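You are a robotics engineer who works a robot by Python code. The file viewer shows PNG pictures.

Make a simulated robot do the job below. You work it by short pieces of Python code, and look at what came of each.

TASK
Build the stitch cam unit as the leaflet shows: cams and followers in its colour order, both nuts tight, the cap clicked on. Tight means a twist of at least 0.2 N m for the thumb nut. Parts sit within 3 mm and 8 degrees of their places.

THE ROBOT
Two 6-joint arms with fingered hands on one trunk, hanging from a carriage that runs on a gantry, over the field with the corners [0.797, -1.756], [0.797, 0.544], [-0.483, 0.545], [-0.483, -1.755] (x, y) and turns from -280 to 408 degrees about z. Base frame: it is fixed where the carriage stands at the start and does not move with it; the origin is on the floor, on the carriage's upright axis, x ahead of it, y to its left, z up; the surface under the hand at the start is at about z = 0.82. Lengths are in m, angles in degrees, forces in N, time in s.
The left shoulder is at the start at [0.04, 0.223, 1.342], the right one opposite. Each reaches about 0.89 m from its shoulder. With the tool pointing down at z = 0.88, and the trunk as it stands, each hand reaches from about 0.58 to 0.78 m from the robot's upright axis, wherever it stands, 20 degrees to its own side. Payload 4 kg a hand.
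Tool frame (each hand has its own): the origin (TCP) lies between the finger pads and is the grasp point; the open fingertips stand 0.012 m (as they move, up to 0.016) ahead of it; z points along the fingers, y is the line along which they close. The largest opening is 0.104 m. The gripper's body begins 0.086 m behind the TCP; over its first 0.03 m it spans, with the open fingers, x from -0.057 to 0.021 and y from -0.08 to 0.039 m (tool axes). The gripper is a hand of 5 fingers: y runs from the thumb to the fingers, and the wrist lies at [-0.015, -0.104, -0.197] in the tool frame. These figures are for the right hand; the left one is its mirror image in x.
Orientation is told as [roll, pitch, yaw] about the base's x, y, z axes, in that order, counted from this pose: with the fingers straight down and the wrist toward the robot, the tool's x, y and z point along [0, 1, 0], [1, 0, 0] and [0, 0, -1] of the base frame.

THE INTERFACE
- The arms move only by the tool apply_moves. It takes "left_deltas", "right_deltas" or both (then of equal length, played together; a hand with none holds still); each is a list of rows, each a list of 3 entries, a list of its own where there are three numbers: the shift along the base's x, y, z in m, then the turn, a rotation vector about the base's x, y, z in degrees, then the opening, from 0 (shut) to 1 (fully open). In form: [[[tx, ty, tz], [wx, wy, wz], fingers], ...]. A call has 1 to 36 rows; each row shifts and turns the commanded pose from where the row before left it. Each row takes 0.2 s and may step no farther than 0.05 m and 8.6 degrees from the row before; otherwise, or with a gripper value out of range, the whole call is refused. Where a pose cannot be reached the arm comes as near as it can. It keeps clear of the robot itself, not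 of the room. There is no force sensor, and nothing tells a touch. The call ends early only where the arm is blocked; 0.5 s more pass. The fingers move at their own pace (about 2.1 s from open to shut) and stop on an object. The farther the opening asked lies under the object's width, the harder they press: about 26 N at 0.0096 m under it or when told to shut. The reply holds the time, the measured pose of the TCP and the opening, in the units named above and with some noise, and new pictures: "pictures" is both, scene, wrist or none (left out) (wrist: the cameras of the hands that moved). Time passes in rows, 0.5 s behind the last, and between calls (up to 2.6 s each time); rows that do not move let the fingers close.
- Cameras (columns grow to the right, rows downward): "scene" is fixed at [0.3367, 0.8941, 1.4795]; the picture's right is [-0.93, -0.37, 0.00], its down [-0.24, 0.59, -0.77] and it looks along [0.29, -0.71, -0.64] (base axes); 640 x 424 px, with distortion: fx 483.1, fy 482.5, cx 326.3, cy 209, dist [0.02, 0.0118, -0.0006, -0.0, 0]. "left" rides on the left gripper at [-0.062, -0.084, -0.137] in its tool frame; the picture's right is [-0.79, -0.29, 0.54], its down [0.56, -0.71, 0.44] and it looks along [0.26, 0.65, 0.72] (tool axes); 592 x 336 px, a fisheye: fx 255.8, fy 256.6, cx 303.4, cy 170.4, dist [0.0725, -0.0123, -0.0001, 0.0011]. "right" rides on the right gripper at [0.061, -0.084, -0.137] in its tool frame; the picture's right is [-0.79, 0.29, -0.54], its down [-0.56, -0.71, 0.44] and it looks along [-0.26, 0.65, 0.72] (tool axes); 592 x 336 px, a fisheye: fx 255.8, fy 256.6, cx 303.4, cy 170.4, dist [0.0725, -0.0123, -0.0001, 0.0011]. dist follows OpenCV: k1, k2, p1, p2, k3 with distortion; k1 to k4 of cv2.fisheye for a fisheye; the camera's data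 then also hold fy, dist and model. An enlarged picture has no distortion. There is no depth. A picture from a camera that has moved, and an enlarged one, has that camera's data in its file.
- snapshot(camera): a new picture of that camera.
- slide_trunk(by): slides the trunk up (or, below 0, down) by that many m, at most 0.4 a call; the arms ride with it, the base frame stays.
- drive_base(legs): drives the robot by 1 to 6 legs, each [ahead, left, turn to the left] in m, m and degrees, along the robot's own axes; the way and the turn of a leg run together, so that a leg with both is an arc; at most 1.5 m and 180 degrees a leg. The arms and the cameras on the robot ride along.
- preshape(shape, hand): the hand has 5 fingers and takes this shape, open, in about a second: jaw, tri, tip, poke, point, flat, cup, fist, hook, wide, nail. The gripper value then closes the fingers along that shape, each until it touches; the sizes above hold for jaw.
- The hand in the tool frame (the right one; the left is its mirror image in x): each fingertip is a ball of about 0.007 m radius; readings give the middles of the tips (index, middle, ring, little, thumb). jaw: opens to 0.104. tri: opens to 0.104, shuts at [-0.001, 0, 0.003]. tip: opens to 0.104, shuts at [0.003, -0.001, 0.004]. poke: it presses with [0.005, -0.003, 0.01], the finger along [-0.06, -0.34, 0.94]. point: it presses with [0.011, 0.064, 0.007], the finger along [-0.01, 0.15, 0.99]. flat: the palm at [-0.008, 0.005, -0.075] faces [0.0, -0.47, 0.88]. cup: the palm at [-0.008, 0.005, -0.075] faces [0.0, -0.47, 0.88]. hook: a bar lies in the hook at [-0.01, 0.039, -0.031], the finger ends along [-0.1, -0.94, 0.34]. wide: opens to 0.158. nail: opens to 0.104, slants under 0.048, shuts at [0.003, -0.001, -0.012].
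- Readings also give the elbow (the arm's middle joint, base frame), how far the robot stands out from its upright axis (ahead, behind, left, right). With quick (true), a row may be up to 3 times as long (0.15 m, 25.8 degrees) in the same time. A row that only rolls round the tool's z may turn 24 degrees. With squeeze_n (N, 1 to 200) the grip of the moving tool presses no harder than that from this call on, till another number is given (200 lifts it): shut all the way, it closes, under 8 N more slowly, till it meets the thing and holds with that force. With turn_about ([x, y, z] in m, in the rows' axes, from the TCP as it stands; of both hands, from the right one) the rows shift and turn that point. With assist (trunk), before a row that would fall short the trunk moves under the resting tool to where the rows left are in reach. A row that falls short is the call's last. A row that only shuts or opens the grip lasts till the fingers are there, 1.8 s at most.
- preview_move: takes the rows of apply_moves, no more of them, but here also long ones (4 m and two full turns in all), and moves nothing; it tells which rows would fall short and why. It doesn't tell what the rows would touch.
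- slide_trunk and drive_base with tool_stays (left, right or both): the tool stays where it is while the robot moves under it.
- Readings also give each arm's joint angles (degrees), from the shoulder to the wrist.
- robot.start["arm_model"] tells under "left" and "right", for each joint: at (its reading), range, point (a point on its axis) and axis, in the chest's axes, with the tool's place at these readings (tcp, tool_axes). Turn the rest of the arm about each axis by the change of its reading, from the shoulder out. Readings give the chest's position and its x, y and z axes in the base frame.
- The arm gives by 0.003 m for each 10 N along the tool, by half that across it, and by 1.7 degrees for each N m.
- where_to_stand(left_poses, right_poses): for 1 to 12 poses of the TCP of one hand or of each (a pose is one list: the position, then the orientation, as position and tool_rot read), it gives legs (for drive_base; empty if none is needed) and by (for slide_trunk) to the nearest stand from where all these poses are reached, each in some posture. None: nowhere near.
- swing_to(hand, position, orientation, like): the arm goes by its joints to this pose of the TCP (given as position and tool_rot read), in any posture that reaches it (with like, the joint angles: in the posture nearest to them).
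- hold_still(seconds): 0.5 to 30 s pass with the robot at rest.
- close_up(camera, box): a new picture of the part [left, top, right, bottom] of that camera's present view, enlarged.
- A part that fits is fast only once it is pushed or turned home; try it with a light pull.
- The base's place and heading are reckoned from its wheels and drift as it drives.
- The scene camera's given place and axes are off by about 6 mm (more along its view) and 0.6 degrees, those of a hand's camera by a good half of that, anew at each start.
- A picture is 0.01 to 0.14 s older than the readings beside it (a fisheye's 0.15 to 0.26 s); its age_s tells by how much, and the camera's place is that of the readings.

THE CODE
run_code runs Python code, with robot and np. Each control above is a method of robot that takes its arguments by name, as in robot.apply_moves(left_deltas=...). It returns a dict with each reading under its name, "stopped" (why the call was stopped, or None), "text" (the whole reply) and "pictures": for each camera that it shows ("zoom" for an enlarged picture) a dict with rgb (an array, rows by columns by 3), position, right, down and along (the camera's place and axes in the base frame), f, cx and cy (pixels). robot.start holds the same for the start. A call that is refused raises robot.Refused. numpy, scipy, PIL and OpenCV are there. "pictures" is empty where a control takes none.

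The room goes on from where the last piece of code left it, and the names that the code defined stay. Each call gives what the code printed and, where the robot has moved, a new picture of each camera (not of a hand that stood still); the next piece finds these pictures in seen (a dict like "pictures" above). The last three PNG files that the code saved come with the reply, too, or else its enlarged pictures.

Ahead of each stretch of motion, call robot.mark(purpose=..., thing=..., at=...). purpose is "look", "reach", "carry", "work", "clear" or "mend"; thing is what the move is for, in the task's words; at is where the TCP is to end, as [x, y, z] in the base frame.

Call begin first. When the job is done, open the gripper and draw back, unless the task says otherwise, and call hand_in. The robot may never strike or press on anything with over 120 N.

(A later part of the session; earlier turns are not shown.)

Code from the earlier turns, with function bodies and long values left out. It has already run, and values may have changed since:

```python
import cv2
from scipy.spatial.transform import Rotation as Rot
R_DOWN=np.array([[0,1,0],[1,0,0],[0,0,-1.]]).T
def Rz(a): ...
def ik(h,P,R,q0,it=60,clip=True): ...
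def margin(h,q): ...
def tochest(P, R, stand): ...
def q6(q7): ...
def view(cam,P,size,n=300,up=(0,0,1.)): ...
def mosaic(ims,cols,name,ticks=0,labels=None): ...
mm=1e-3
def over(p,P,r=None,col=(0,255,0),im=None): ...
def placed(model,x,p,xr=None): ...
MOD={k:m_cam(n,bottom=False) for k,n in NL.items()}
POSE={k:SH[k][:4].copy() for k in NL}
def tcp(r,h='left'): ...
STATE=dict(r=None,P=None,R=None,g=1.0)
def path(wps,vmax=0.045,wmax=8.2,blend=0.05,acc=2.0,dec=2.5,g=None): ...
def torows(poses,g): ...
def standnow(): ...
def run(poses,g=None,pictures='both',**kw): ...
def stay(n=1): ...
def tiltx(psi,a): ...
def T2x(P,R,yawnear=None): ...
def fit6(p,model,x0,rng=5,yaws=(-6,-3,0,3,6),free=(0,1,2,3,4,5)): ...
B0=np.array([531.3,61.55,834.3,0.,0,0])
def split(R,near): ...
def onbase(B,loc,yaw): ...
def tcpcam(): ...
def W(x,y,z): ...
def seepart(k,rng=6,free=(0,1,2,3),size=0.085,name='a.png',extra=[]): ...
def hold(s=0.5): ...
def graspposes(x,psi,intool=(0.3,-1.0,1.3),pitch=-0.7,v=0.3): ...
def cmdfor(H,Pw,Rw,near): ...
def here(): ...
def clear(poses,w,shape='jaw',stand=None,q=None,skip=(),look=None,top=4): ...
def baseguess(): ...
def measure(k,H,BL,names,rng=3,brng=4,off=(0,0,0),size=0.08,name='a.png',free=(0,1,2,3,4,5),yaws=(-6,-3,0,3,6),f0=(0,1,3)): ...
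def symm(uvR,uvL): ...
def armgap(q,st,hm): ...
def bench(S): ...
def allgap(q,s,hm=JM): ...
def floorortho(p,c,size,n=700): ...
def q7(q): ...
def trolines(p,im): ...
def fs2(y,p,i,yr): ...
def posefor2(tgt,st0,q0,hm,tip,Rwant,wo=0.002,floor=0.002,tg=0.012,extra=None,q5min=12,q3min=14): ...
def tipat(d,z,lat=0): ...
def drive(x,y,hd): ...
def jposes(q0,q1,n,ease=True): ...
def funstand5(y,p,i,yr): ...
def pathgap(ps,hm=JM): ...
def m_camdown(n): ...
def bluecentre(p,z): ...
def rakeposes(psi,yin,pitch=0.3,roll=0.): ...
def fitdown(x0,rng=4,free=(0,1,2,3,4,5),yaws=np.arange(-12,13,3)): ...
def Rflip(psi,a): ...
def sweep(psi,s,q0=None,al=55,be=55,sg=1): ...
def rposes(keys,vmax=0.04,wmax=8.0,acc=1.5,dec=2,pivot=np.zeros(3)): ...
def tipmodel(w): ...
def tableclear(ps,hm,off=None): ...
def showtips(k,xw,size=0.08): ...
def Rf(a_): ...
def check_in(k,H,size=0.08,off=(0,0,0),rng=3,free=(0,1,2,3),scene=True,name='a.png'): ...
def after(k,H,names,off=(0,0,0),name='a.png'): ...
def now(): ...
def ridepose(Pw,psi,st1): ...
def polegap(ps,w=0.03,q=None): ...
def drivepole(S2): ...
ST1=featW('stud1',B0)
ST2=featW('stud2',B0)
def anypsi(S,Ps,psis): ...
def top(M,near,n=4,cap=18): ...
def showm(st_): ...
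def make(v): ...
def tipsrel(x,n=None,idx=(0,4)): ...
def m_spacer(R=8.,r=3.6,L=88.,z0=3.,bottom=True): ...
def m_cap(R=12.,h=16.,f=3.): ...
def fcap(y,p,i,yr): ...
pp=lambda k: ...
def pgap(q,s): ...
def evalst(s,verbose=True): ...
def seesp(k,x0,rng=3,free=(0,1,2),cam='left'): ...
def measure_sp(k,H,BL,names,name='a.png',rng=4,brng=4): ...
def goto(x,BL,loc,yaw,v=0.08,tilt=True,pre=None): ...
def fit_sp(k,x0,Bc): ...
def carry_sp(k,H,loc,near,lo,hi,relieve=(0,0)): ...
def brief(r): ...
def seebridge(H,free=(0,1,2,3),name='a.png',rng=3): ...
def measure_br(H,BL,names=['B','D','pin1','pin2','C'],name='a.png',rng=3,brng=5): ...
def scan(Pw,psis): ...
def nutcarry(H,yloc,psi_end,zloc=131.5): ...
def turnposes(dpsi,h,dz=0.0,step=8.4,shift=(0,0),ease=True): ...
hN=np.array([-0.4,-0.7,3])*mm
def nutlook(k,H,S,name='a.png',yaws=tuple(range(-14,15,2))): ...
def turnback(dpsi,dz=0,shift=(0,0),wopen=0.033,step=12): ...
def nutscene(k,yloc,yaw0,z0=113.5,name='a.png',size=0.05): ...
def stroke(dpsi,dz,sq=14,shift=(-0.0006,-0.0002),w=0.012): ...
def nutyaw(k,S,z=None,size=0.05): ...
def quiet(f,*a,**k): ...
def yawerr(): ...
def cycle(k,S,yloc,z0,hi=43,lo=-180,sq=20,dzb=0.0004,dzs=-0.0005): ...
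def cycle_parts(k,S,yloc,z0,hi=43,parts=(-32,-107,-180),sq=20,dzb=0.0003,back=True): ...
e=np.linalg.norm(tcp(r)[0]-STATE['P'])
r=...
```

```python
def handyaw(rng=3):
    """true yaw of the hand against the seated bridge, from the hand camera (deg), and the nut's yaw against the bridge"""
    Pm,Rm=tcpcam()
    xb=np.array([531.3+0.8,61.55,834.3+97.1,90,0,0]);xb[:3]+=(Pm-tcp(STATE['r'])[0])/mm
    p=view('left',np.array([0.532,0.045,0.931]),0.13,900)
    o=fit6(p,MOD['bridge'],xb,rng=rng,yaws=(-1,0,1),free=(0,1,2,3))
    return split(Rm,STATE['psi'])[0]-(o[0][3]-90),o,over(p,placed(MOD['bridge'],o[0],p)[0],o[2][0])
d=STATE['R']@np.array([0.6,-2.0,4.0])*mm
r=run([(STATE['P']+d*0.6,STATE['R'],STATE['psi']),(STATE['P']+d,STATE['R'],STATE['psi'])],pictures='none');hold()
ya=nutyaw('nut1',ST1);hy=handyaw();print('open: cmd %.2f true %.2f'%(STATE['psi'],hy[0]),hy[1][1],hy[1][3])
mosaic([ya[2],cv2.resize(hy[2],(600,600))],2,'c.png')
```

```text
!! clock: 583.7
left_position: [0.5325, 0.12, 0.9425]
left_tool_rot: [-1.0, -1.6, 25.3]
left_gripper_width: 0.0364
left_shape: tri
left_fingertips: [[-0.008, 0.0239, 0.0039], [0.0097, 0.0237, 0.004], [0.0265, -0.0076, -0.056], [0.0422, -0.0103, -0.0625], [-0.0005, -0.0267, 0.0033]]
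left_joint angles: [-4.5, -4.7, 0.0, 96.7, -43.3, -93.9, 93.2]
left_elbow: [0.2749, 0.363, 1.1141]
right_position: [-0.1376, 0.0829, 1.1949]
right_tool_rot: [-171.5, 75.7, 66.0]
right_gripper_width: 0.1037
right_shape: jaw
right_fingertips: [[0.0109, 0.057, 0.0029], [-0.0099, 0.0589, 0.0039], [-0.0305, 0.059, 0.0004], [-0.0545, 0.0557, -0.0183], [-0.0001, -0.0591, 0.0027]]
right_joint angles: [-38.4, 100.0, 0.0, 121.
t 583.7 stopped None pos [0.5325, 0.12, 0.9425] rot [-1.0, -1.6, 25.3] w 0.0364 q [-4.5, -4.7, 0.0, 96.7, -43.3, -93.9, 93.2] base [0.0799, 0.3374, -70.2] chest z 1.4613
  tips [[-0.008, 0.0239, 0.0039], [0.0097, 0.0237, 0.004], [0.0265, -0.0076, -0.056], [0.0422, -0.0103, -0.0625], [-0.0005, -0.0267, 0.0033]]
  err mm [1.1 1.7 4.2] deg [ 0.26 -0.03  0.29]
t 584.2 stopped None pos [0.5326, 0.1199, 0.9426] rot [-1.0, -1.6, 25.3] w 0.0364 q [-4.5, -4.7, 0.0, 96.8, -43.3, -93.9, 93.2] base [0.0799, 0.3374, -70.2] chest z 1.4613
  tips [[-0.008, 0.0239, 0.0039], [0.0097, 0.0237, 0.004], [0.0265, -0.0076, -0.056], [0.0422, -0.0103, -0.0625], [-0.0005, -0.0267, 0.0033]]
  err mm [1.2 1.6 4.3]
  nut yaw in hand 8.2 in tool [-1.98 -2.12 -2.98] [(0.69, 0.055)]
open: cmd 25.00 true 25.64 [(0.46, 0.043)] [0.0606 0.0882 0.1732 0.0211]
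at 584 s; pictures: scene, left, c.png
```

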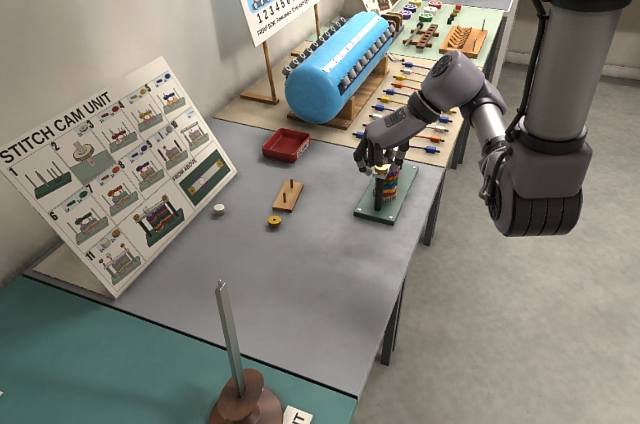

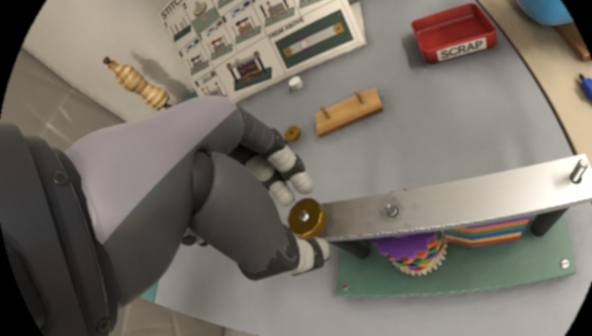

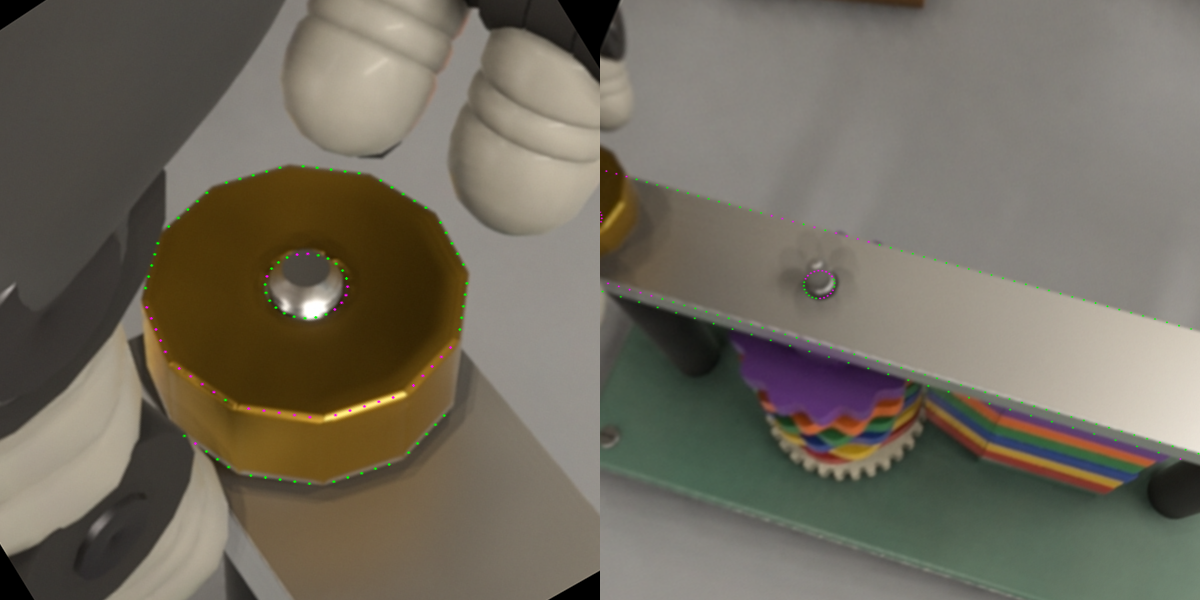

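```python
STATE['P']=STATE['P']+np.array([0.001,0.001,0.0035])  # my record of the aim had drifted from the readings
robot.mark(purpose='work',thing='thumb nut',at=[float(v) for v in STATE['P']])
def report(k,S,tag):
    hy=handyaw();yc=quiet(nutyaw,k,S);r=STATE['r']
    print(tag,'cmd %.2f true-cmd %.2f read-cmd %.2f | nut vs bridge %.1f | in tool'%(STATE['psi'],hy[0]-STATE['psi'],yawerr(),(hy[0]+yc[0])%30),np.round(yc[1][0]/mm,1),'err',np.round((tcp(r)[0]-STATE['P'])/mm,1),'w',r['left_gripper_width'],r['left_fingertips'][:2],r['left_fingertips'][4])
    return yc[2]
quiet(run,stay(2),0.0,pictures='none',squeeze_n=30)
ims=[report('nut1',ST1,'shut')]
for i in range(2):
    quiet(run,turnposes(-10,hN,step=5,ease=False),pictures='none')
    ims.append(report('nut1',ST1,'turn'))
mosaic(ims,3,'c.png')
```

```text
shut cmd 25.00 true-cmd 0.64 read-cmd 0.29 | nut vs bridge 4.6 | in tool [-1.3 -1.6 -1.5] err [ 1.3  0.7 -0.4] w 0.0173 [[-0.0069, 0.0146, 0.0035], [0.0094, 0.012, 0.004]] [0.0, -0.0202, 0.0036]
turn cmd 15.00 true-cmd 1.41 read-cmd 0.79 | nut vs bridge 2.9 | in tool [-2.3 -0.4 -1. ] err [ 0.9  1.1 -0.3] w 0.0135 [[-0.0071, 0.0149, 0.0057], [0.0098, 0.0088, 0.0031]] [-0.0021, -0.0198, 0.0023]
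turn cmd 5.00 true-cmd 2.69 read-cmd 0.89 | nut vs bridge 3.9 | in tool [-3.8 -1.4 -3. ] err [-0.1  1.5 -0.4] w 0.0135 [[-0.0071, 0.0149, 0.0057], [0.0098, 0.0088, 0.0031]] [-0.005, -0.0194, 0.0029]
at 587 s; pictures: scene, left, c.png
```

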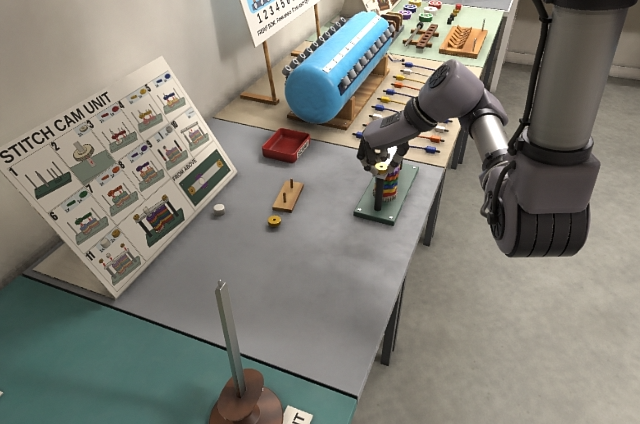

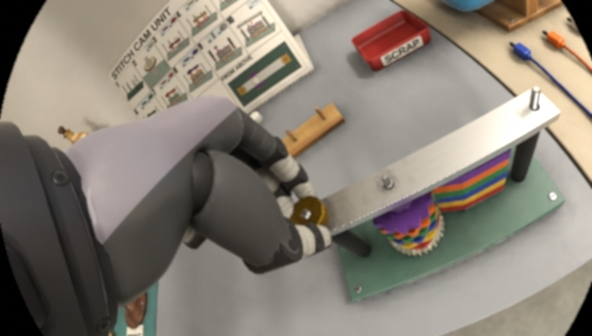

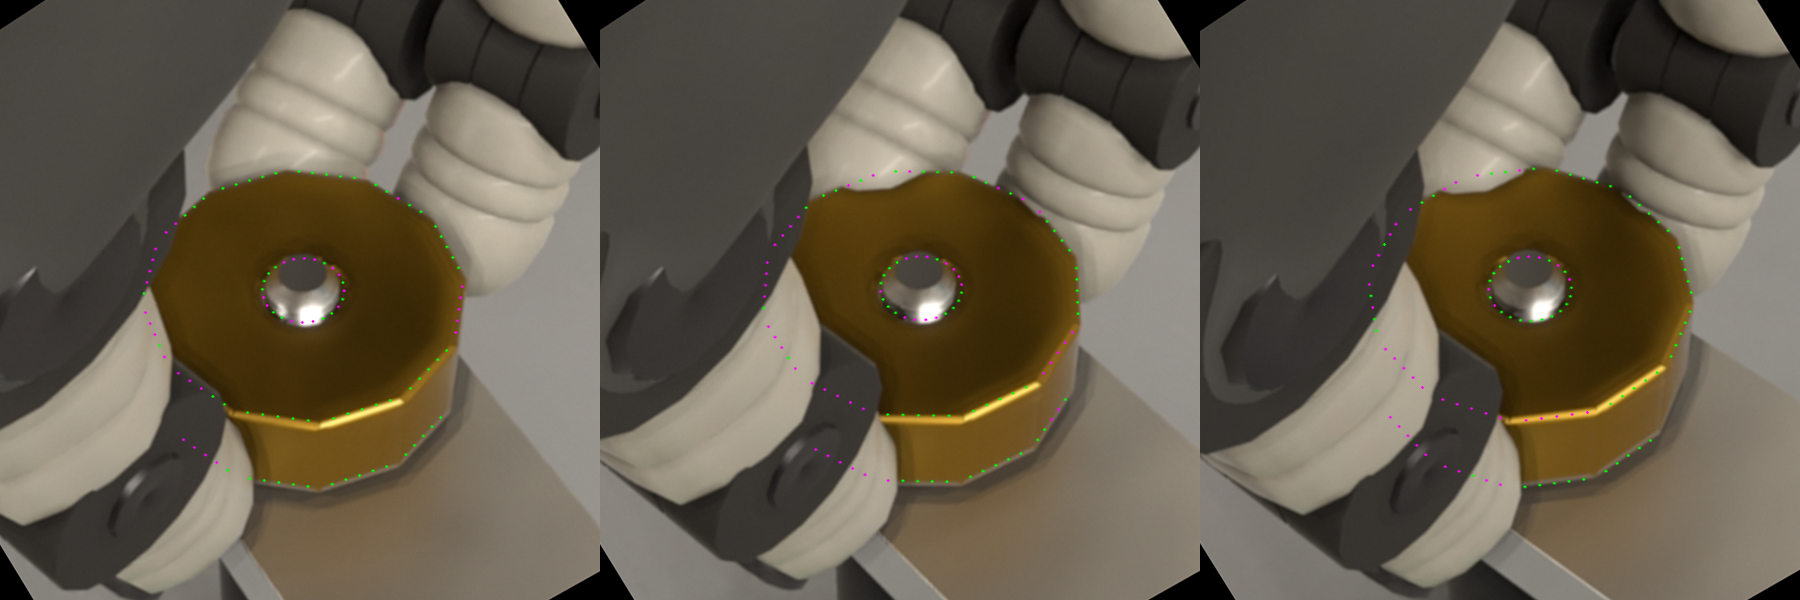

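```python
h0=[handyaw()[0] for _ in range(2)];e0=yawerr()
robot.mark(purpose='clear',thing='thumb nut',at=[float(STATE['P'][0]),float(STATE['P'][1]),0.975])
r=run(stay(1),0.040/0.104,pictures='none')
h1=[handyaw()[0] for _ in range(2)];e1=yawerr()
print('true yaw loaded',np.round(h0,2),'free',np.round(h1,2),'reading',round(e0,2),round(e1,2))
rel,im=nutscene('nut1',56.2,0,z0=110.0);print(rel[3]%30)
mosaic([im],1,'c.png')
```

```text
t 588.7 stopped None pos [0.5341, 0.1178, 0.9437] rot [-1.4, -1.7, 5.3] w 0.0414 q [-10.7, -3.7, 0.0, 102.9, -40.9, -81.1, 77.5] base [0.0799, 0.3374, -70.2] chest z 1.4613
  tips [[-0.0082, 0.0277, 0.0041], [0.009, 0.0282, 0.0042], [0.0254, -0.0068, -0.0559], [0.0423, -0.0096, -0.063], [0.0, -0.0282, 0.0035]]
  err mm [ 1.5 -1.3  1.9] deg [-0.15 -0.25  0.28]
true yaw loaded [7.69 7.69] free [5.64 5.63] reading 0.89 0.28
scene [ -0.11  56.2  110.17   3.96   0.     0.  ] [(0.8, 0.089)]
3.958754296587712
at 589 s; pictures: scene, left, c.png
```

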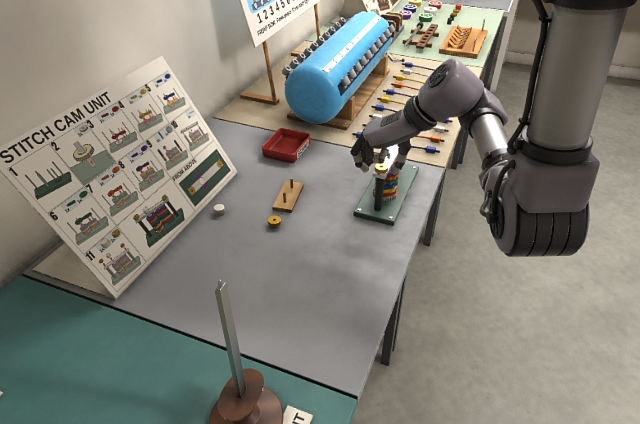

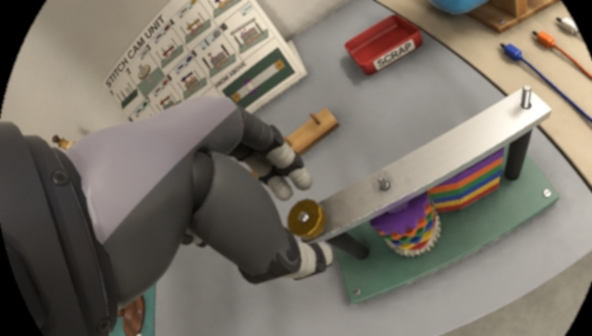

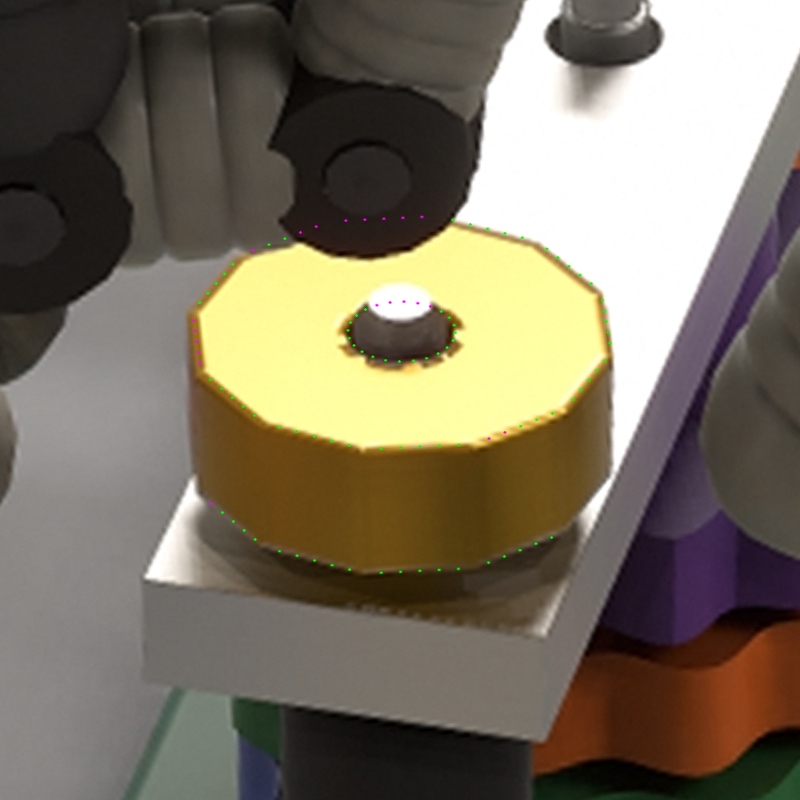

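```python
STATE['P']=STATE['P']+np.array([0.0005,-0.0003,0.0008])
P0=STATE['P'].copy()
Pn=W(POSE['nut2'][0]*mm,POSE['nut2'][1]*mm,0.868)
wps=[(P0+[0,0,0.030],STATE['psi'],0.6,here()),(np.array([0.60,0.165,0.965]),11,1,tiltx(11,-1.5)),(Pn+[-0.02,-0.008,0.04],19,1,tiltx(19,-1.5)),(Pn,20,0.7,tiltx(20,-1.5))]
ps=path(wps,blend=0.025)
for P,R,psi in ps: print(np.round(P*1000,1),round(psi,1),end=' | ')
print();clear(ps,0.04,'tri');polegap(ps)
print(robot.preview_move(left_deltas=torows(ps,0.4))['text'].split('left fingertips')[0])
robot.mark(purpose='reach',thing='thumb nut',at=[float(Pn[0]),float(Pn[1]),0.834])
r=run(ps,0.038/0.104,pictures='none');hold()
x=seepart('nut2',size=0.06,extra=[view('scene',np.array([0.72,0.231,0.84]),0.12,520)])
```

```text
[533.1 118.8 948.6] 5.0 | [536.2 121.  966.7] 5.3 | [566.3 141.8 968.8] 8.0 | [599.2 163.9 963.1] 10.9 | [631.1 182.7 948. ] 13.4 | [662.5 200.6 930.7] 15.9 | [692.9 217.7 912.7] 18.3 | [711.7 226.9 889. ] 19.5 | [719.2 229.8 874.2] 19.9 | [721.6 230.8 869.3] 20.0 | 
rows 10 margin 19@0 dq 7 err 0.0000 q [-11.  26.  80. -13. -72.  99.] | thumb-stud1 16@0, fingers-stud1 19@0, thumb-tube1 23@0, fingers-tube1 25@0
pole 135 ('elbow', 6)
every row is in reach

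t 591.0 stopped None pos [0.7209, 0.2306, 0.8689] rot [0.1, -1.7, 20.3] w 0.0354 q [-10.4, 26.3, 0.0, 80.5, -13.2, -73.1, 99.0] base [0.0799, 0.3374, -70.2] chest z 1.4613
  tips [[-0.008, 0.0262, 0.0036], [0.0098, 0.026, 0.0037], [0.0263, -0.0063, -0.0551], [0.0423, -0.0101, -0.0618], [-0.0005, -0.0268, 0.0028]]
  err mm [-0.7 -0.2 -0.4] deg [ 0.16 -0.15  0.3 ]
t 591.5 stopped None pos [0.7209, 0.2307, 0.8693] rot [0.1, -1.8, 20.3] w 0.0354 q [-10.5, 26.3, 0.0, 80.6, -13.3, -73.2, 99.1] base [0.0799, 0.3374, -70.2] chest z 1.4613
  tips [[-0.008, 0.0262, 0.0036], [0.0098, 0.026, 0.0037], [0.0263, -0.0063, -0.0551], [0.0423, -0.0101, -0.0618], [-0.0005, -0.0268, 0.0028]]
  err mm [-0.7 -0.1  0. ]
nut2 [720.13 231.5  833.23  25.12   0.     0.  ] vs plan [-0.08  1.4  -3.48  1.18] [(0.78, 0.05)] sd [0.09 0.13 0.26 0.64] in tool [ 1.24 -0.72 38.27]
at 592 s; pictures: scene, left, a.png
```

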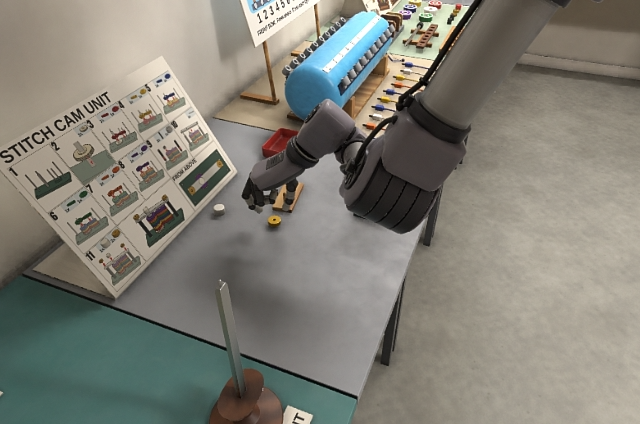

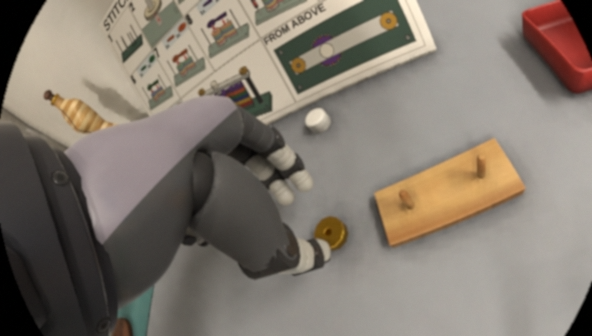

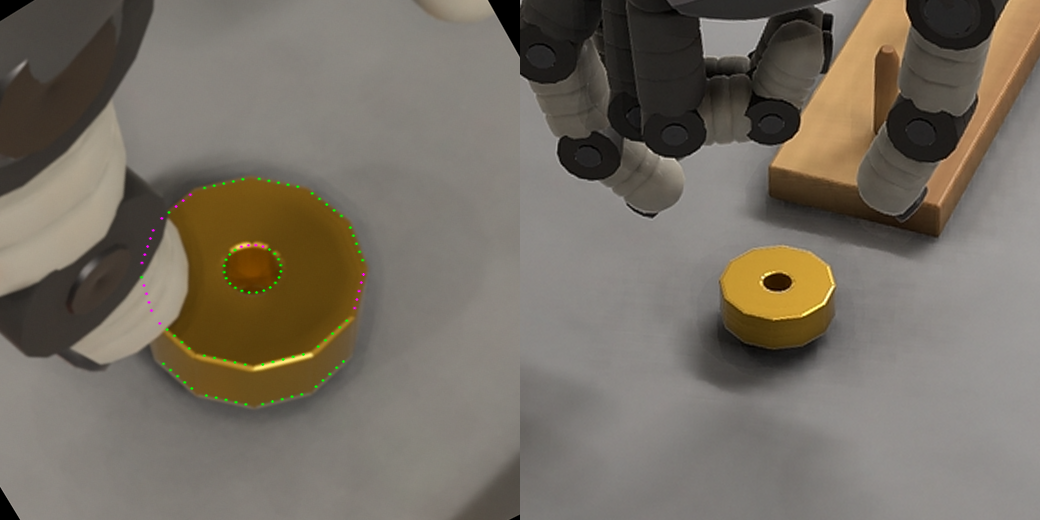

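```python
x0=x.copy();x0[2]=tcpcam()[0][2]/mm-36.8
pl=view('left',x[:3]*mm,0.06,520)
x,info,rr,sd=fit6(pl,MOD['nut2'],x0,rng=3,yaws=(-2,0,2),free=(0,1,3));print(x,info)
ps,H=graspposes(x,20,intool=(0.3,-1.0,-0.3),pitch=-1.5,v=0.25)
print([np.round(p[0]*1000,1) for p in ps])
robot.mark(purpose='reach',thing='thumb nut',at=[float(v) for v in ps[-1][0]])
n=len(ps)
r=run(ps+[ps[-1]]*4,[STATE['g']]*(n+1)+[0.014/0.104]*3,pictures='none',squeeze_n=10)
hold()
x,H=check_in('nut2',H,size=0.06)
# how far can the hand turn at the far stud?
for z_ in (0.967,0.946):
    q=q6(STATE['r']['left_joint angles']);st=standnow()
    for s in (20,40,55,65,75):
        q,e=ik('left',*tochest(W(ST2[0],ST2[1],z_),Rot.from_rotvec(np.radians(tiltx(s,-1.6))).as_matrix()@Rz(s)@R_DOWN,st),q,it=80,clip=False);print(z_,s,np.round(q,1),round(margin('left',q)))
```

```text
[719.707  230.9075 834.71    25.1486   0.       0.    ] [(0.68, 0.056)]
grasp delta [  0.5   0.9 -37.1] -0.4
[array([721.9, 231.2, 863.1]), array([722.1, 231.6, 851.6]), array([722.2, 231.7, 841.7]), array([722.2, 231.7, 834.6]), array([722.2, 231.7, 832.2])]
t 594.4 stopped None pos [0.7224, 0.2308, 0.8328] rot [-0.2, -1.2, 19.8] w 0.0195 q [-7.6, 23.8, 0.0, 70.9, -16.0, -65.5, 100.2] base [0.0799, 0.3374, -70.2] chest z 1.4613
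  tips [[-0.0073, 0.0155, 0.0041], [0.0105, 0.0167, 0.0043], [0.0262, -0.0071, -0.063], [0.0419, -0.0091, -0.0679], [-0.0005, -0.0184, 0.0023]]
  err mm [ 0.2 -0.9  0.6] deg [-0.08  0.07  0.21]
t 594.9 stopped None pos [0.7224, 0.2307, 0.8328] rot [-0.2, -1.2, 19.8] w 0.0195 q [-7.6, 23.8, 0.0, 70.9, -16.1, -65.5, 100.2] base [0.0799, 0.3374, -70.2] chest z 1.4613
  tips [[-0.0073, 0.0155, 0.0041], [0.0105, 0.0167, 0.0043], [0.027, -0.005, -0.0646], [0.0427, -0.0087, -0.07], [-0.0005, -0.0184, 0.0023]]
  err mm [ 0.2 -1.   0.6]
nut2 held [720.12 233.6  831.35  27.95  -0.31   0.32] [(0.57, 0.059)] sd [0.14 0.17 0.29 0.9 ] in tool [2.23 0.7  0.38]
   yaw in hand 8.1 tilt [-0.   1.5]
0.967 20 [ 21.2 -10.   67.9 -47.8 -92.   93.4] 13
0.967 40 [  28.6   -9.1   57.1  -43.3 -102.2  112.5] 13
0.967 55 [  34.4   -7.8   48.6  -36.5 -108.1  127.3] 7
0.967 65 [  38.4   -6.8   42.8  -30.7 -110.9  137.4] 4
0.967 75 [  42.4   -5.6   36.8  -24.1 -112.6  147.5] 2
0.946 20 [ 21.2  -9.6  64.1 -47.4 -89.3  96.1] 13
0.946 40 [ 28.9  -8.8  52.9 -42.5 -99.2 115.1] 14
0.946 55 [  35.1   -7.6   43.6  -35.5 -104.6  129.8] 10
0.946 65 [  39.5   -6.6   36.9  -29.6 -106.8  139.8] 8
0.946 75 [  44.3   -5.4   29.3  -23.1 -107.5  149.9] 7
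at 595 s; pictures: scene, left, a.png
```

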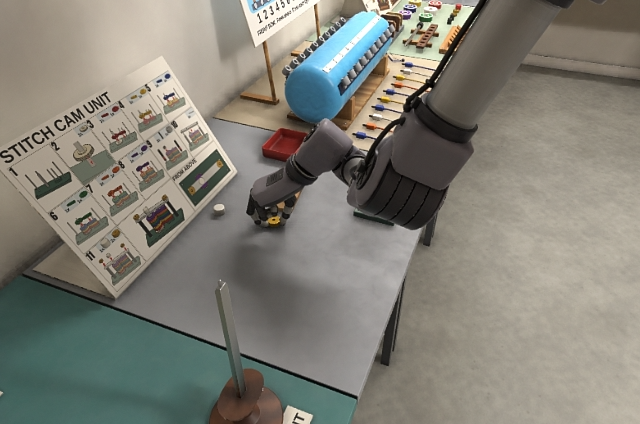

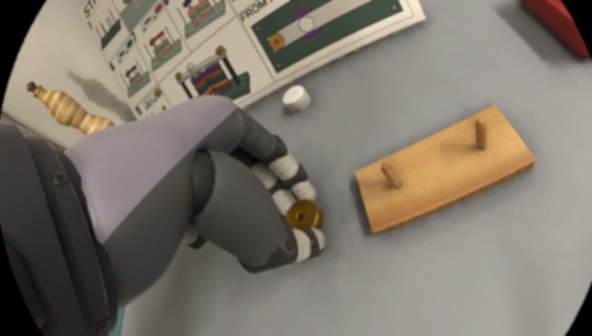

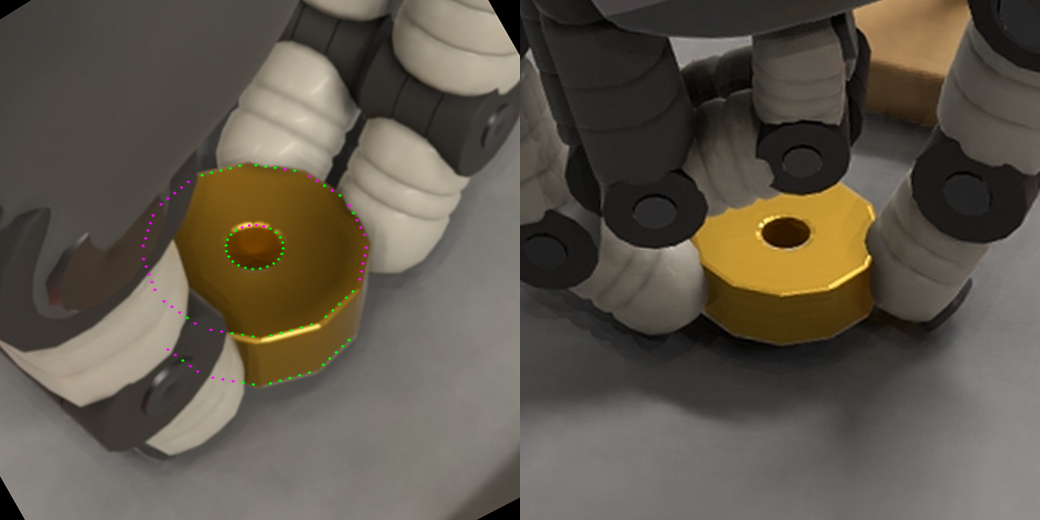

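```python
yh=T2x(H[0],R_DOWN@H[1],0)[3]
H=(np.array([1.2,-0.2,-0.6])*mm,H[1])
Pt,psit,tlt=cmdfor(H,*onbase(B0,(0,-109.6,131.5),40+yh),40)
P0=STATE['P'].copy();d=(Pt-P0)*[1,1,0];u=d/np.linalg.norm(d)
wps=[(P0+[0,0,0.05]+u*0.004,STATE['psi'],0.7,here()),(Pt-u*0.12+[0,0,0.004],psit-4,1,tlt),(Pt-u*0.015+[0,0,0.006],psit,1,tlt),(Pt,psit,0.4,tlt)]
ps=path(wps,vmax=0.04,blend=0.03)
for P,R,psi in ps: print(np.round(P*1000,1),round(psi,1),end=' | ')
print();clear(ps,0.02,'tri',top=6);polegap(ps)
t=robot.preview_move(left_deltas=torows(ps,STATE['g']))['text'].split('left fingertips')[0];print(t)
if t.startswith('every row'):
    robot.mark(purpose='carry',thing='thumb nut',at=[float(v) for v in ps[-1][0]])
    r=run(ps,pictures='none');hold()
    mosaic([view('scene',np.array([0.5313,-0.048,0.945]),0.09,800),view('left',np.array([0.5313,-0.048,0.94]),0.16,800)],2,'a.png')
```

```text
[721.9 231.3 838.8] 19.6 | [721.  229.9 858.5] 19.6 | [713.2 218.4 884.4] 20.5 | [695.  191.1 900.6] 23.0 | [675.6 162.2 915. ] 25.7 | [656.2 133.4 929.3] 28.4 | [636.8 104.5 943.6] 31.0 | [617.4  75.6 957.9] 33.7 | [597.3  45.7 968.7] 36.0 | [576.4  14.6 971.3] 37.7 | [555.6 -16.5 972. ] 39.1 | [540.1 -39.5 970.6] 40.0 | [535.1 -47.1 967.6] 40.0 | [533.5 -49.4 966.5] 40.0 | 
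rows 14 margin 12@10 dq 7 err 0.0000 q [  29.   -9.   57.  -43. -102.  113.] | thumb-stud2 12@11, fingers-stud2 17@13, fingers-pegs 33@3, thumb-tube2 33@13, fingers-tube2 35@13, fingers-pin2 40@13
pole 145 ('elbow', 2)
every row is in reach

t 598.3 stopped None pos [0.534, -0.0482, 0.967] rot [-0.1, -1.6, 40.5] w 0.0195 q [29.0, -8.8, 0.0, 56.4, -42.9, -102.1, 113.1] base [0.0799, 0.3374, -70.2] chest z 1.4613
  tips [[-0.0073, 0.0155, 0.0041], [0.0105, 0.0167, 0.0043], [0.027, -0.005, -0.0646], [0.0427, -0.0087, -0.07], [-0.0005, -0.0184, 0.0023]]
  err mm [0.5 1.2 0.5] deg [-0.01 -0.14  0.48]
t 598.8 stopped None pos [0.534, -0.0486, 0.9668] rot [-0.1, -1.6, 40.5] w 0.0195 q [29.1, -8.8, 0.0, 56.3, -42.8, -102.1, 113.2] base [0.0799, 0.3374, -70.2] chest z 1.4613
  tips [[-0.0073, 0.0155, 0.0041], [0.0105, 0.0167, 0.0043], [0.027, -0.005, -0.0646], [0.0427, -0.0087, -0.07], [-0.0005, -0.0184, 0.0023]]
  err mm [0.5 0.8 0.3]
at 599 s; pictures: scene, left, a.png
```

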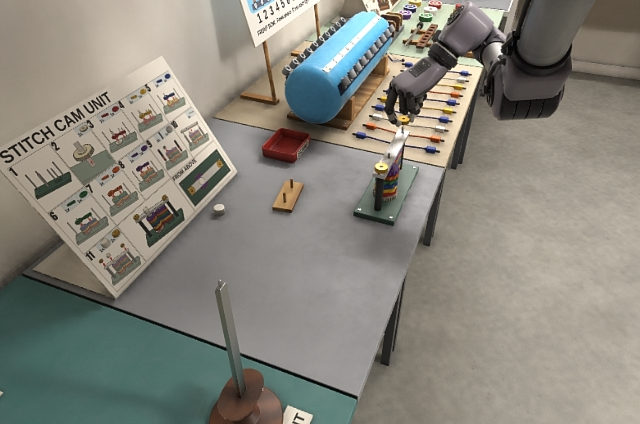

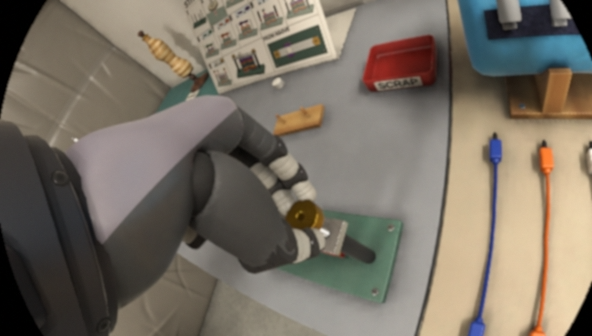

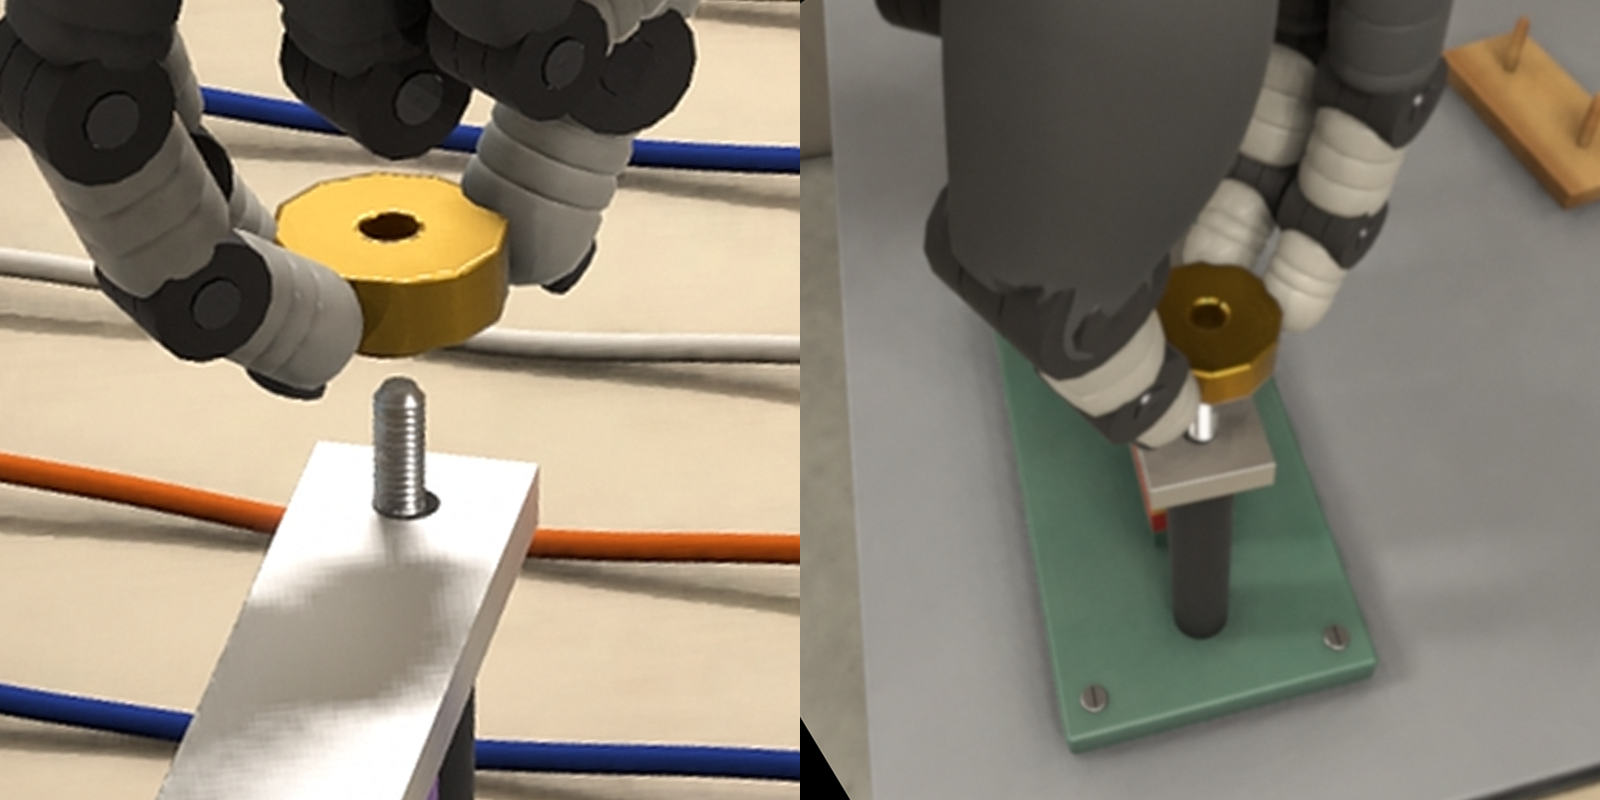

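```python
N2=['C','D','stud2']
x,H,BL,rel=measure('nut2',H,baseguess(),N2,size=0.06,brng=5,yaws=(-4,-2,0,2,4))
print(rel-[0,-109.6,0,0,0,0])
```

```text
left base [531.14  60.89 833.     0.21  -0.36   0.24] sd [0.12 0.07 0.33 0.05 0.07 0.03] {'C': 1.0, 'D': 1.0, 'stud2': 0.44}
hand [   0.77 -109.4   131.93   47.77    0.33   -0.36] [(0.56, 0.065)] scene [   1.47 -110.96  131.93   48.61    0.33   -0.36] [(0.76, 0.041)] tri [   0.94 -109.79  132.49] gap 0.59
nut2 JOINT rel [   1.22 -109.89  132.5    47.75   -0.08    0.11] [(0.4, 0.138), (0.75, 0.04)] sd [0.02 0.03 0.02 0.74 0.12 0.2 ] in tool [ 1.11  0.35 -1.15]
[  1.2171  -0.2869 132.498   47.7541  -0.0829   0.1113]
at 599 s; pictures: a.png
```

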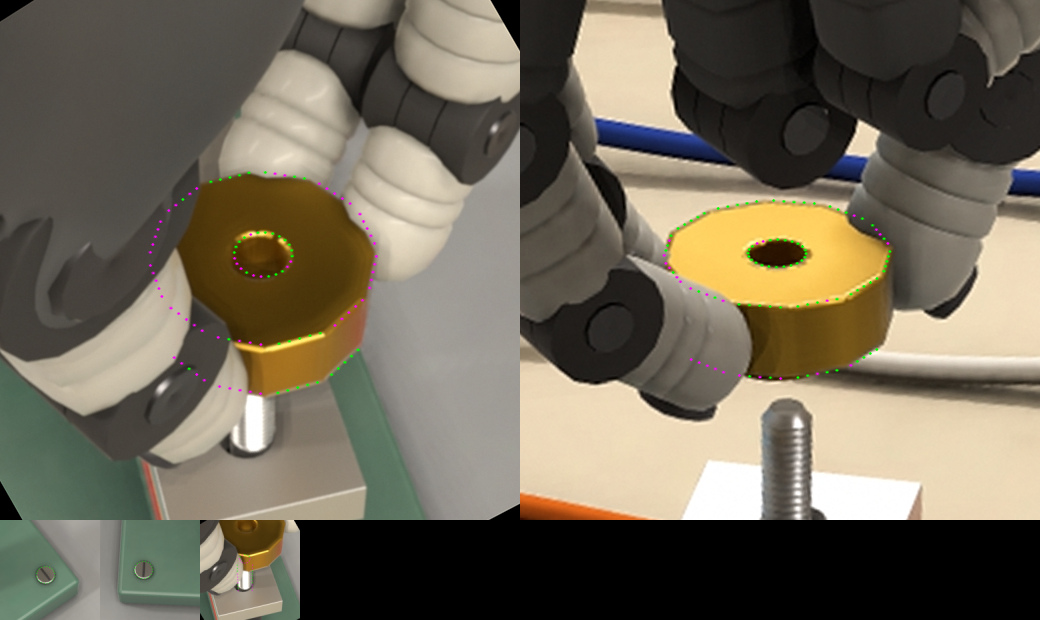

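```python
ps=goto(x,BL,(0,-109.6,121.0),rel[3],v=0.08,pre=4.0)
robot.mark(purpose='carry',thing='thumb nut',at=[float(ps[-1][0][0]),float(ps[-1][0][1]),0.947])
r=run(ps,pictures='none')
z_in=H[0][2]
x,H,BL,rel=measure('nut2',H,BL,N2,size=0.06,brng=4,yaws=(-4,-2,0,2,4),name='b.png')
print(rel-[0,-109.6,0,0,0,0])
if abs(H[0][2]-z_in)<0.0015 and rel[2]<122.6:
    P0=STATE['P'].copy()
    ps=path([(P0+np.array([-rel[0]*0.7,-(rel[1]+109.6)*0.7,113.0-rel[2]])*mm,STATE['psi'],0.07,here())],acc=0,dec=1.5)
    r=run(ps,pictures='none');hold()
    x,H,BL,rel=measure('nut2',H,BL,N2,size=0.06,brng=4,yaws=(-4,-2,0,2,4))
    print(rel-[0,-109.6,0,0,0,0])
```

```text
delta [ -1.3   0.2 -11.5] 0.0 [ 0.08 -0.11  0.  ]
t 599.7 stopped None pos [0.5332, -0.0508, 0.9556] rot [-0.1, -1.6, 40.5] w 0.0195 q [29.2, -8.9, 0.0, 54.1, -42.6, -100.7, 114.6] base [0.0799, 0.3374, -70.2] chest z 1.4613
  tips [[-0.007, 0.0161, 0.0039], [0.0105, 0.0167, 0.0043], [0.027, -0.005, -0.0646], [0.0427, -0.0087, -0.07], [-0.0005, -0.0184, 0.0023]]
  err mm [ 1.  -1.6  0.6] deg [-0.1  -0.03  0.48]
left base [530.02  61.47 830.8    0.18  -0.35   0.25] sd [0.13 0.08 0.4  0.06 0.16 0.07] {'C': 1.0, 'D': 1.0, 'stud2': 0.16}
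hand [  -0.94 -110.71  124.12   48.36    0.02    0.13] [(0.5, 0.133)] scene [  -1.2  -107.27  124.12   48.84    0.02    0.13] [(0.73, 0.074)] tri [  -0.68 -109.64  122.81] gap 0.08
nut2 JOINT rel [  -0.77 -109.49  122.87   48.77   -0.12   -0.88] [(0.53, 0.094), (0.75, 0.057)] sd [0.03 0.02 0.02 0.69 0.15 0.2 ] in tool [2.1  1.   0.12]
[ -0.771    0.1074 122.872   48.7703  -0.124   -0.8759]
at 600 s; pictures: scene, left, b.png
```

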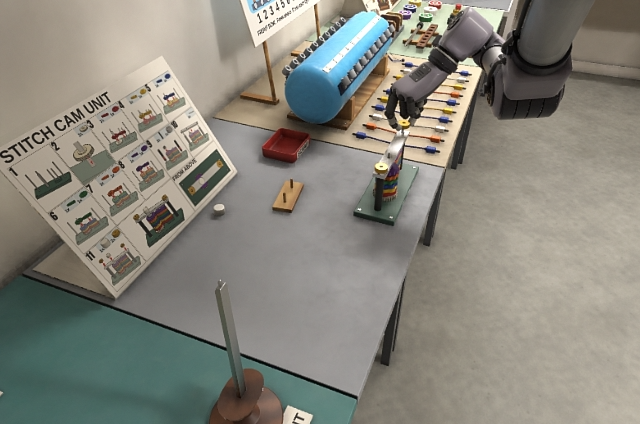

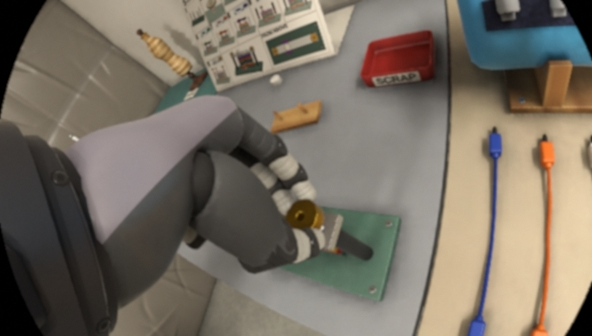

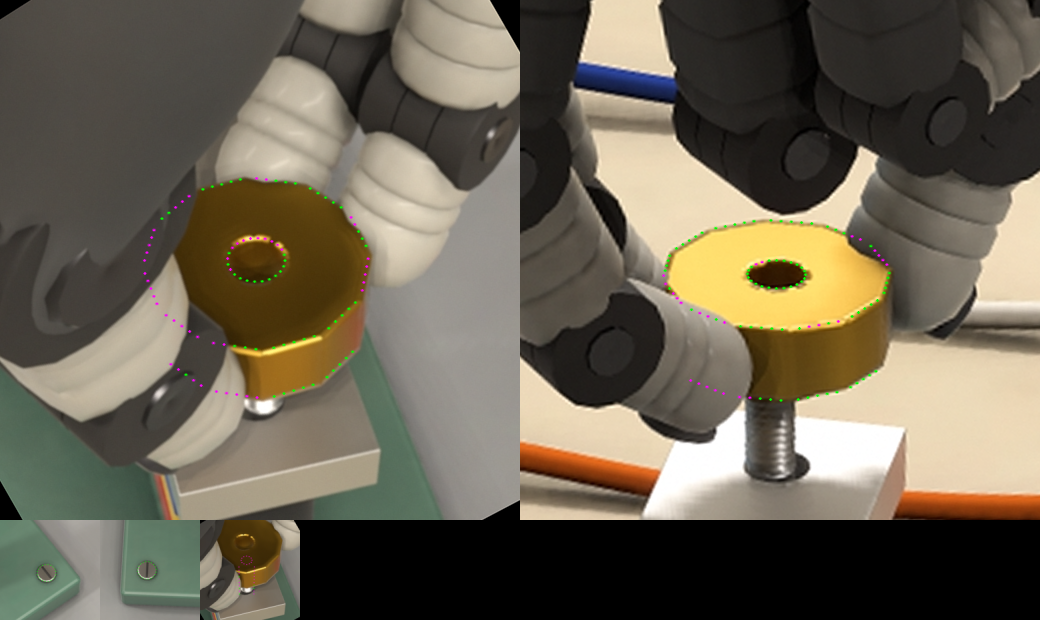

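```python
hold()
x,H,BL,rel=measure('nut2',H,BL,N2,size=0.06,brng=4,yaws=(-4,-2,0,2,4))
print(rel-[0,-109.6,0,0,0,0])
```

```text
t 600.2 stopped None pos [0.5332, -0.0507, 0.9555] rot [-0.1, -1.6, 40.5] w 0.0195 q [29.2, -8.9, 0.0, 54.2, -42.6, -100.7, 114.6] base [0.0799, 0.3374, -70.2] chest z 1.4613
  tips [[-0.007, 0.0161, 0.0039], [0.0105, 0.0167, 0.0043], [0.027, -0.005, -0.0646], [0.0427, -0.0087, -0.07], [-0.0005, -0.0184, 0.0023]]
  err mm [ 1.  -1.5  0.5]
left base [529.85  61.46 832.75   0.21  -0.3    0.31] sd [0.13 0.08 0.38 0.05 0.13 0.06] {'C': 1.0, 'D': 1.0, 'stud2': 0.12}
hand [  -0.54 -109.72  121.01   47.3    -0.19   -0.94] [(0.45, 0.12)] scene [  -0.06 -112.75  121.01   48.92   -0.19   -0.94] [(0.77, 0.055)] tri [  -0.64 -110.62  122.16] gap 0.31
nut2 JOINT rel [  -0.53 -110.63  122.19   46.2    -0.5    -0.25] [(0.51, 0.117), (0.73, 0.042)] sd [0.03 0.03 0.02 0.86 0.14 0.2 ] in tool [ 0.93  0.35 -1.09]
[ -0.527   -1.0284 122.1928  46.2001  -0.5044  -0.2514]
at 600 s; pictures: scene, a.png
```

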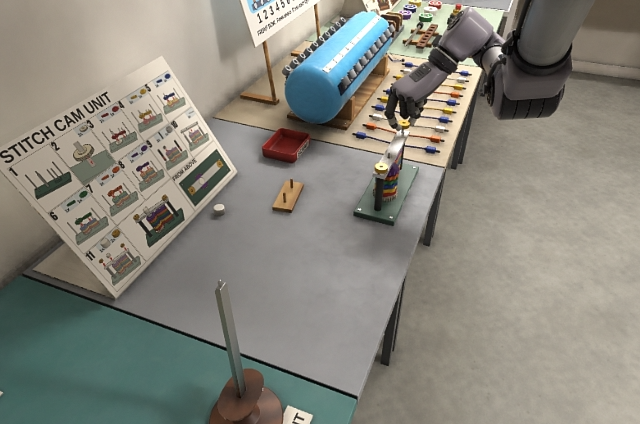

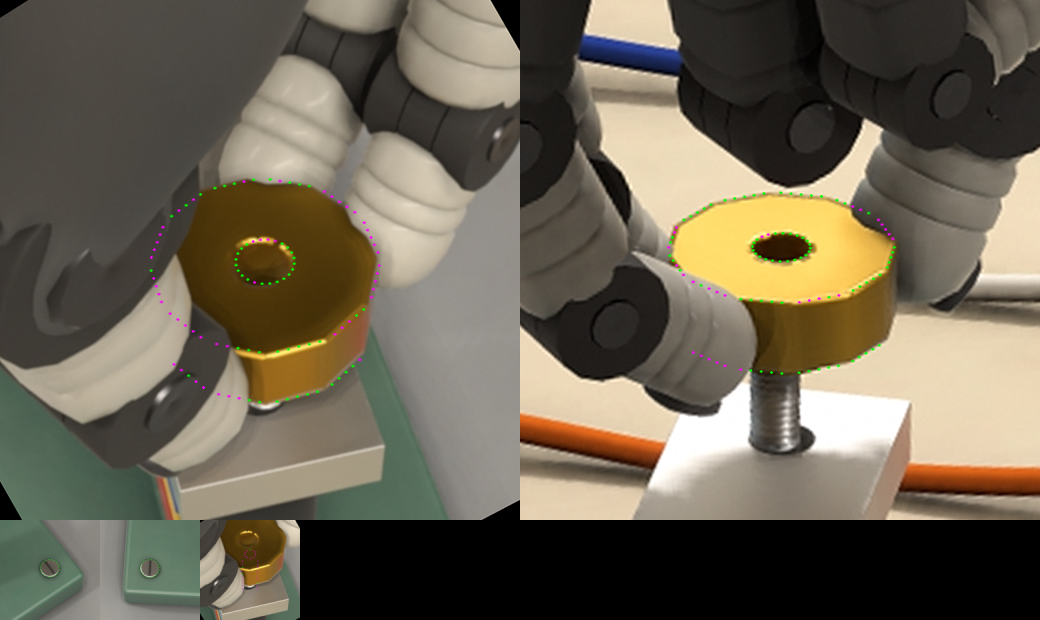

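```python
P0=STATE['P'].copy()
d=np.array([0.55,0.9,0])*mm
ps=path([(P0+d+[0,0,-0.002],STATE['psi'],0.06,here()),(P0+d+[0,0,(112.8-122.2)*mm],STATE['psi'],0.07,here())],blend=0.001,acc=0,dec=1.5)
r=run(ps,pictures='none');hold()
x,H,BL,rel=measure('nut2',H,BL,N2,size=0.06,brng=4,yaws=(-4,-2,0,2,4))
print(rel-[0,-109.6,0,0,0,0])
hN2=np.array([0.9,0.2,3])*mm
ps=turnposes(-230,hN2,dz=-0.0006)
clear(ps,0.02,'tri',skip=('stud2','tube2'));polegap(ps)
print(robot.preview_move(left_deltas=torows(ps,STATE['g']))['text'].split('left fingertips')[0])
print(STATE['P']+STATE['R']@hN2)
```

```text
t 601.1 stopped None pos [0.5341, -0.0491, 0.9468] rot [-0.2, -1.6, 40.7] w 0.0179 q [29.3, -8.6, 0.0, 52.5, -42.2, -99.4, 115.7] base [0.0799, 0.3374, -70.2] chest z 1.4613
  tips [[-0.0072, 0.0153, 0.0036], [0.0095, 0.0146, 0.004], [0.0272, -0.0043, -0.0648], [0.0435, -0.0072, -0.0708], [0.001, -0.0192, 0.0031]]
  err mm [ 1.3 -0.8  1.2] deg [-0.17 -0.1   0.68]
t 601.6 stopped None pos [0.534, -0.049, 0.9467] rot [-0.2, -1.6, 40.4] w 0.0179 q [29.2, -8.6, 0.0, 52.6, -42.2, -99.4, 115.7] base [0.0799, 0.3374, -70.2] chest z 1.4613
  tips [[-0.0072, 0.0153, 0.0036], [0.0095, 0.0146, 0.004], [0.0272, -0.0043, -0.0648], [0.0435, -0.0072, -0.0708], [0.001, -0.0192, 0.0031]]
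  err mm [ 1.2 -0.7  1.1]
left base [529.64  61.07 833.45   0.23  -0.5    0.24] sd [0.13 0.07 0.34 0.05 0.08 0.05] {'C': 1.0, 'D': 1.0, 'stud2': 0.38}
hand [  -0.21 -110.61  113.72   47.92   -0.54   -0.23] [(0.53, 0.134)] scene [   0.25 -110.56  113.72   45.48   -0.54   -0.23] [(0.77, 0.066)] tri [   0.02 -110.52  113.68] gap 0.45
nut2 JOINT rel [   0.2  -110.54  113.73   45.06   -0.41   -0.4 ] [(0.5, 0.13), (0.74, 0.062)] sd [0.03 0.03 0.02 0.79 0.14 0.22] in tool [ 1.23 -0.33 -1.13]
[  0.2044  -0.9395 113.7327  45.0607  -0.4092  -0.4018]
rows 29 margin 8@28 dq 9 err 0.0000 q [  43.   11.   40.   39. -107. -125.] | thumb-pin2 18@16, fingers-pin2 21@0, thumb-pin1 30@16, fingers-pin1 32@0
pole 252 ('elbow', 17)
every row is in reach

[ 0.5324 -0.0474  0.9426]
at 602 s; pictures: scene, left, a.png
```

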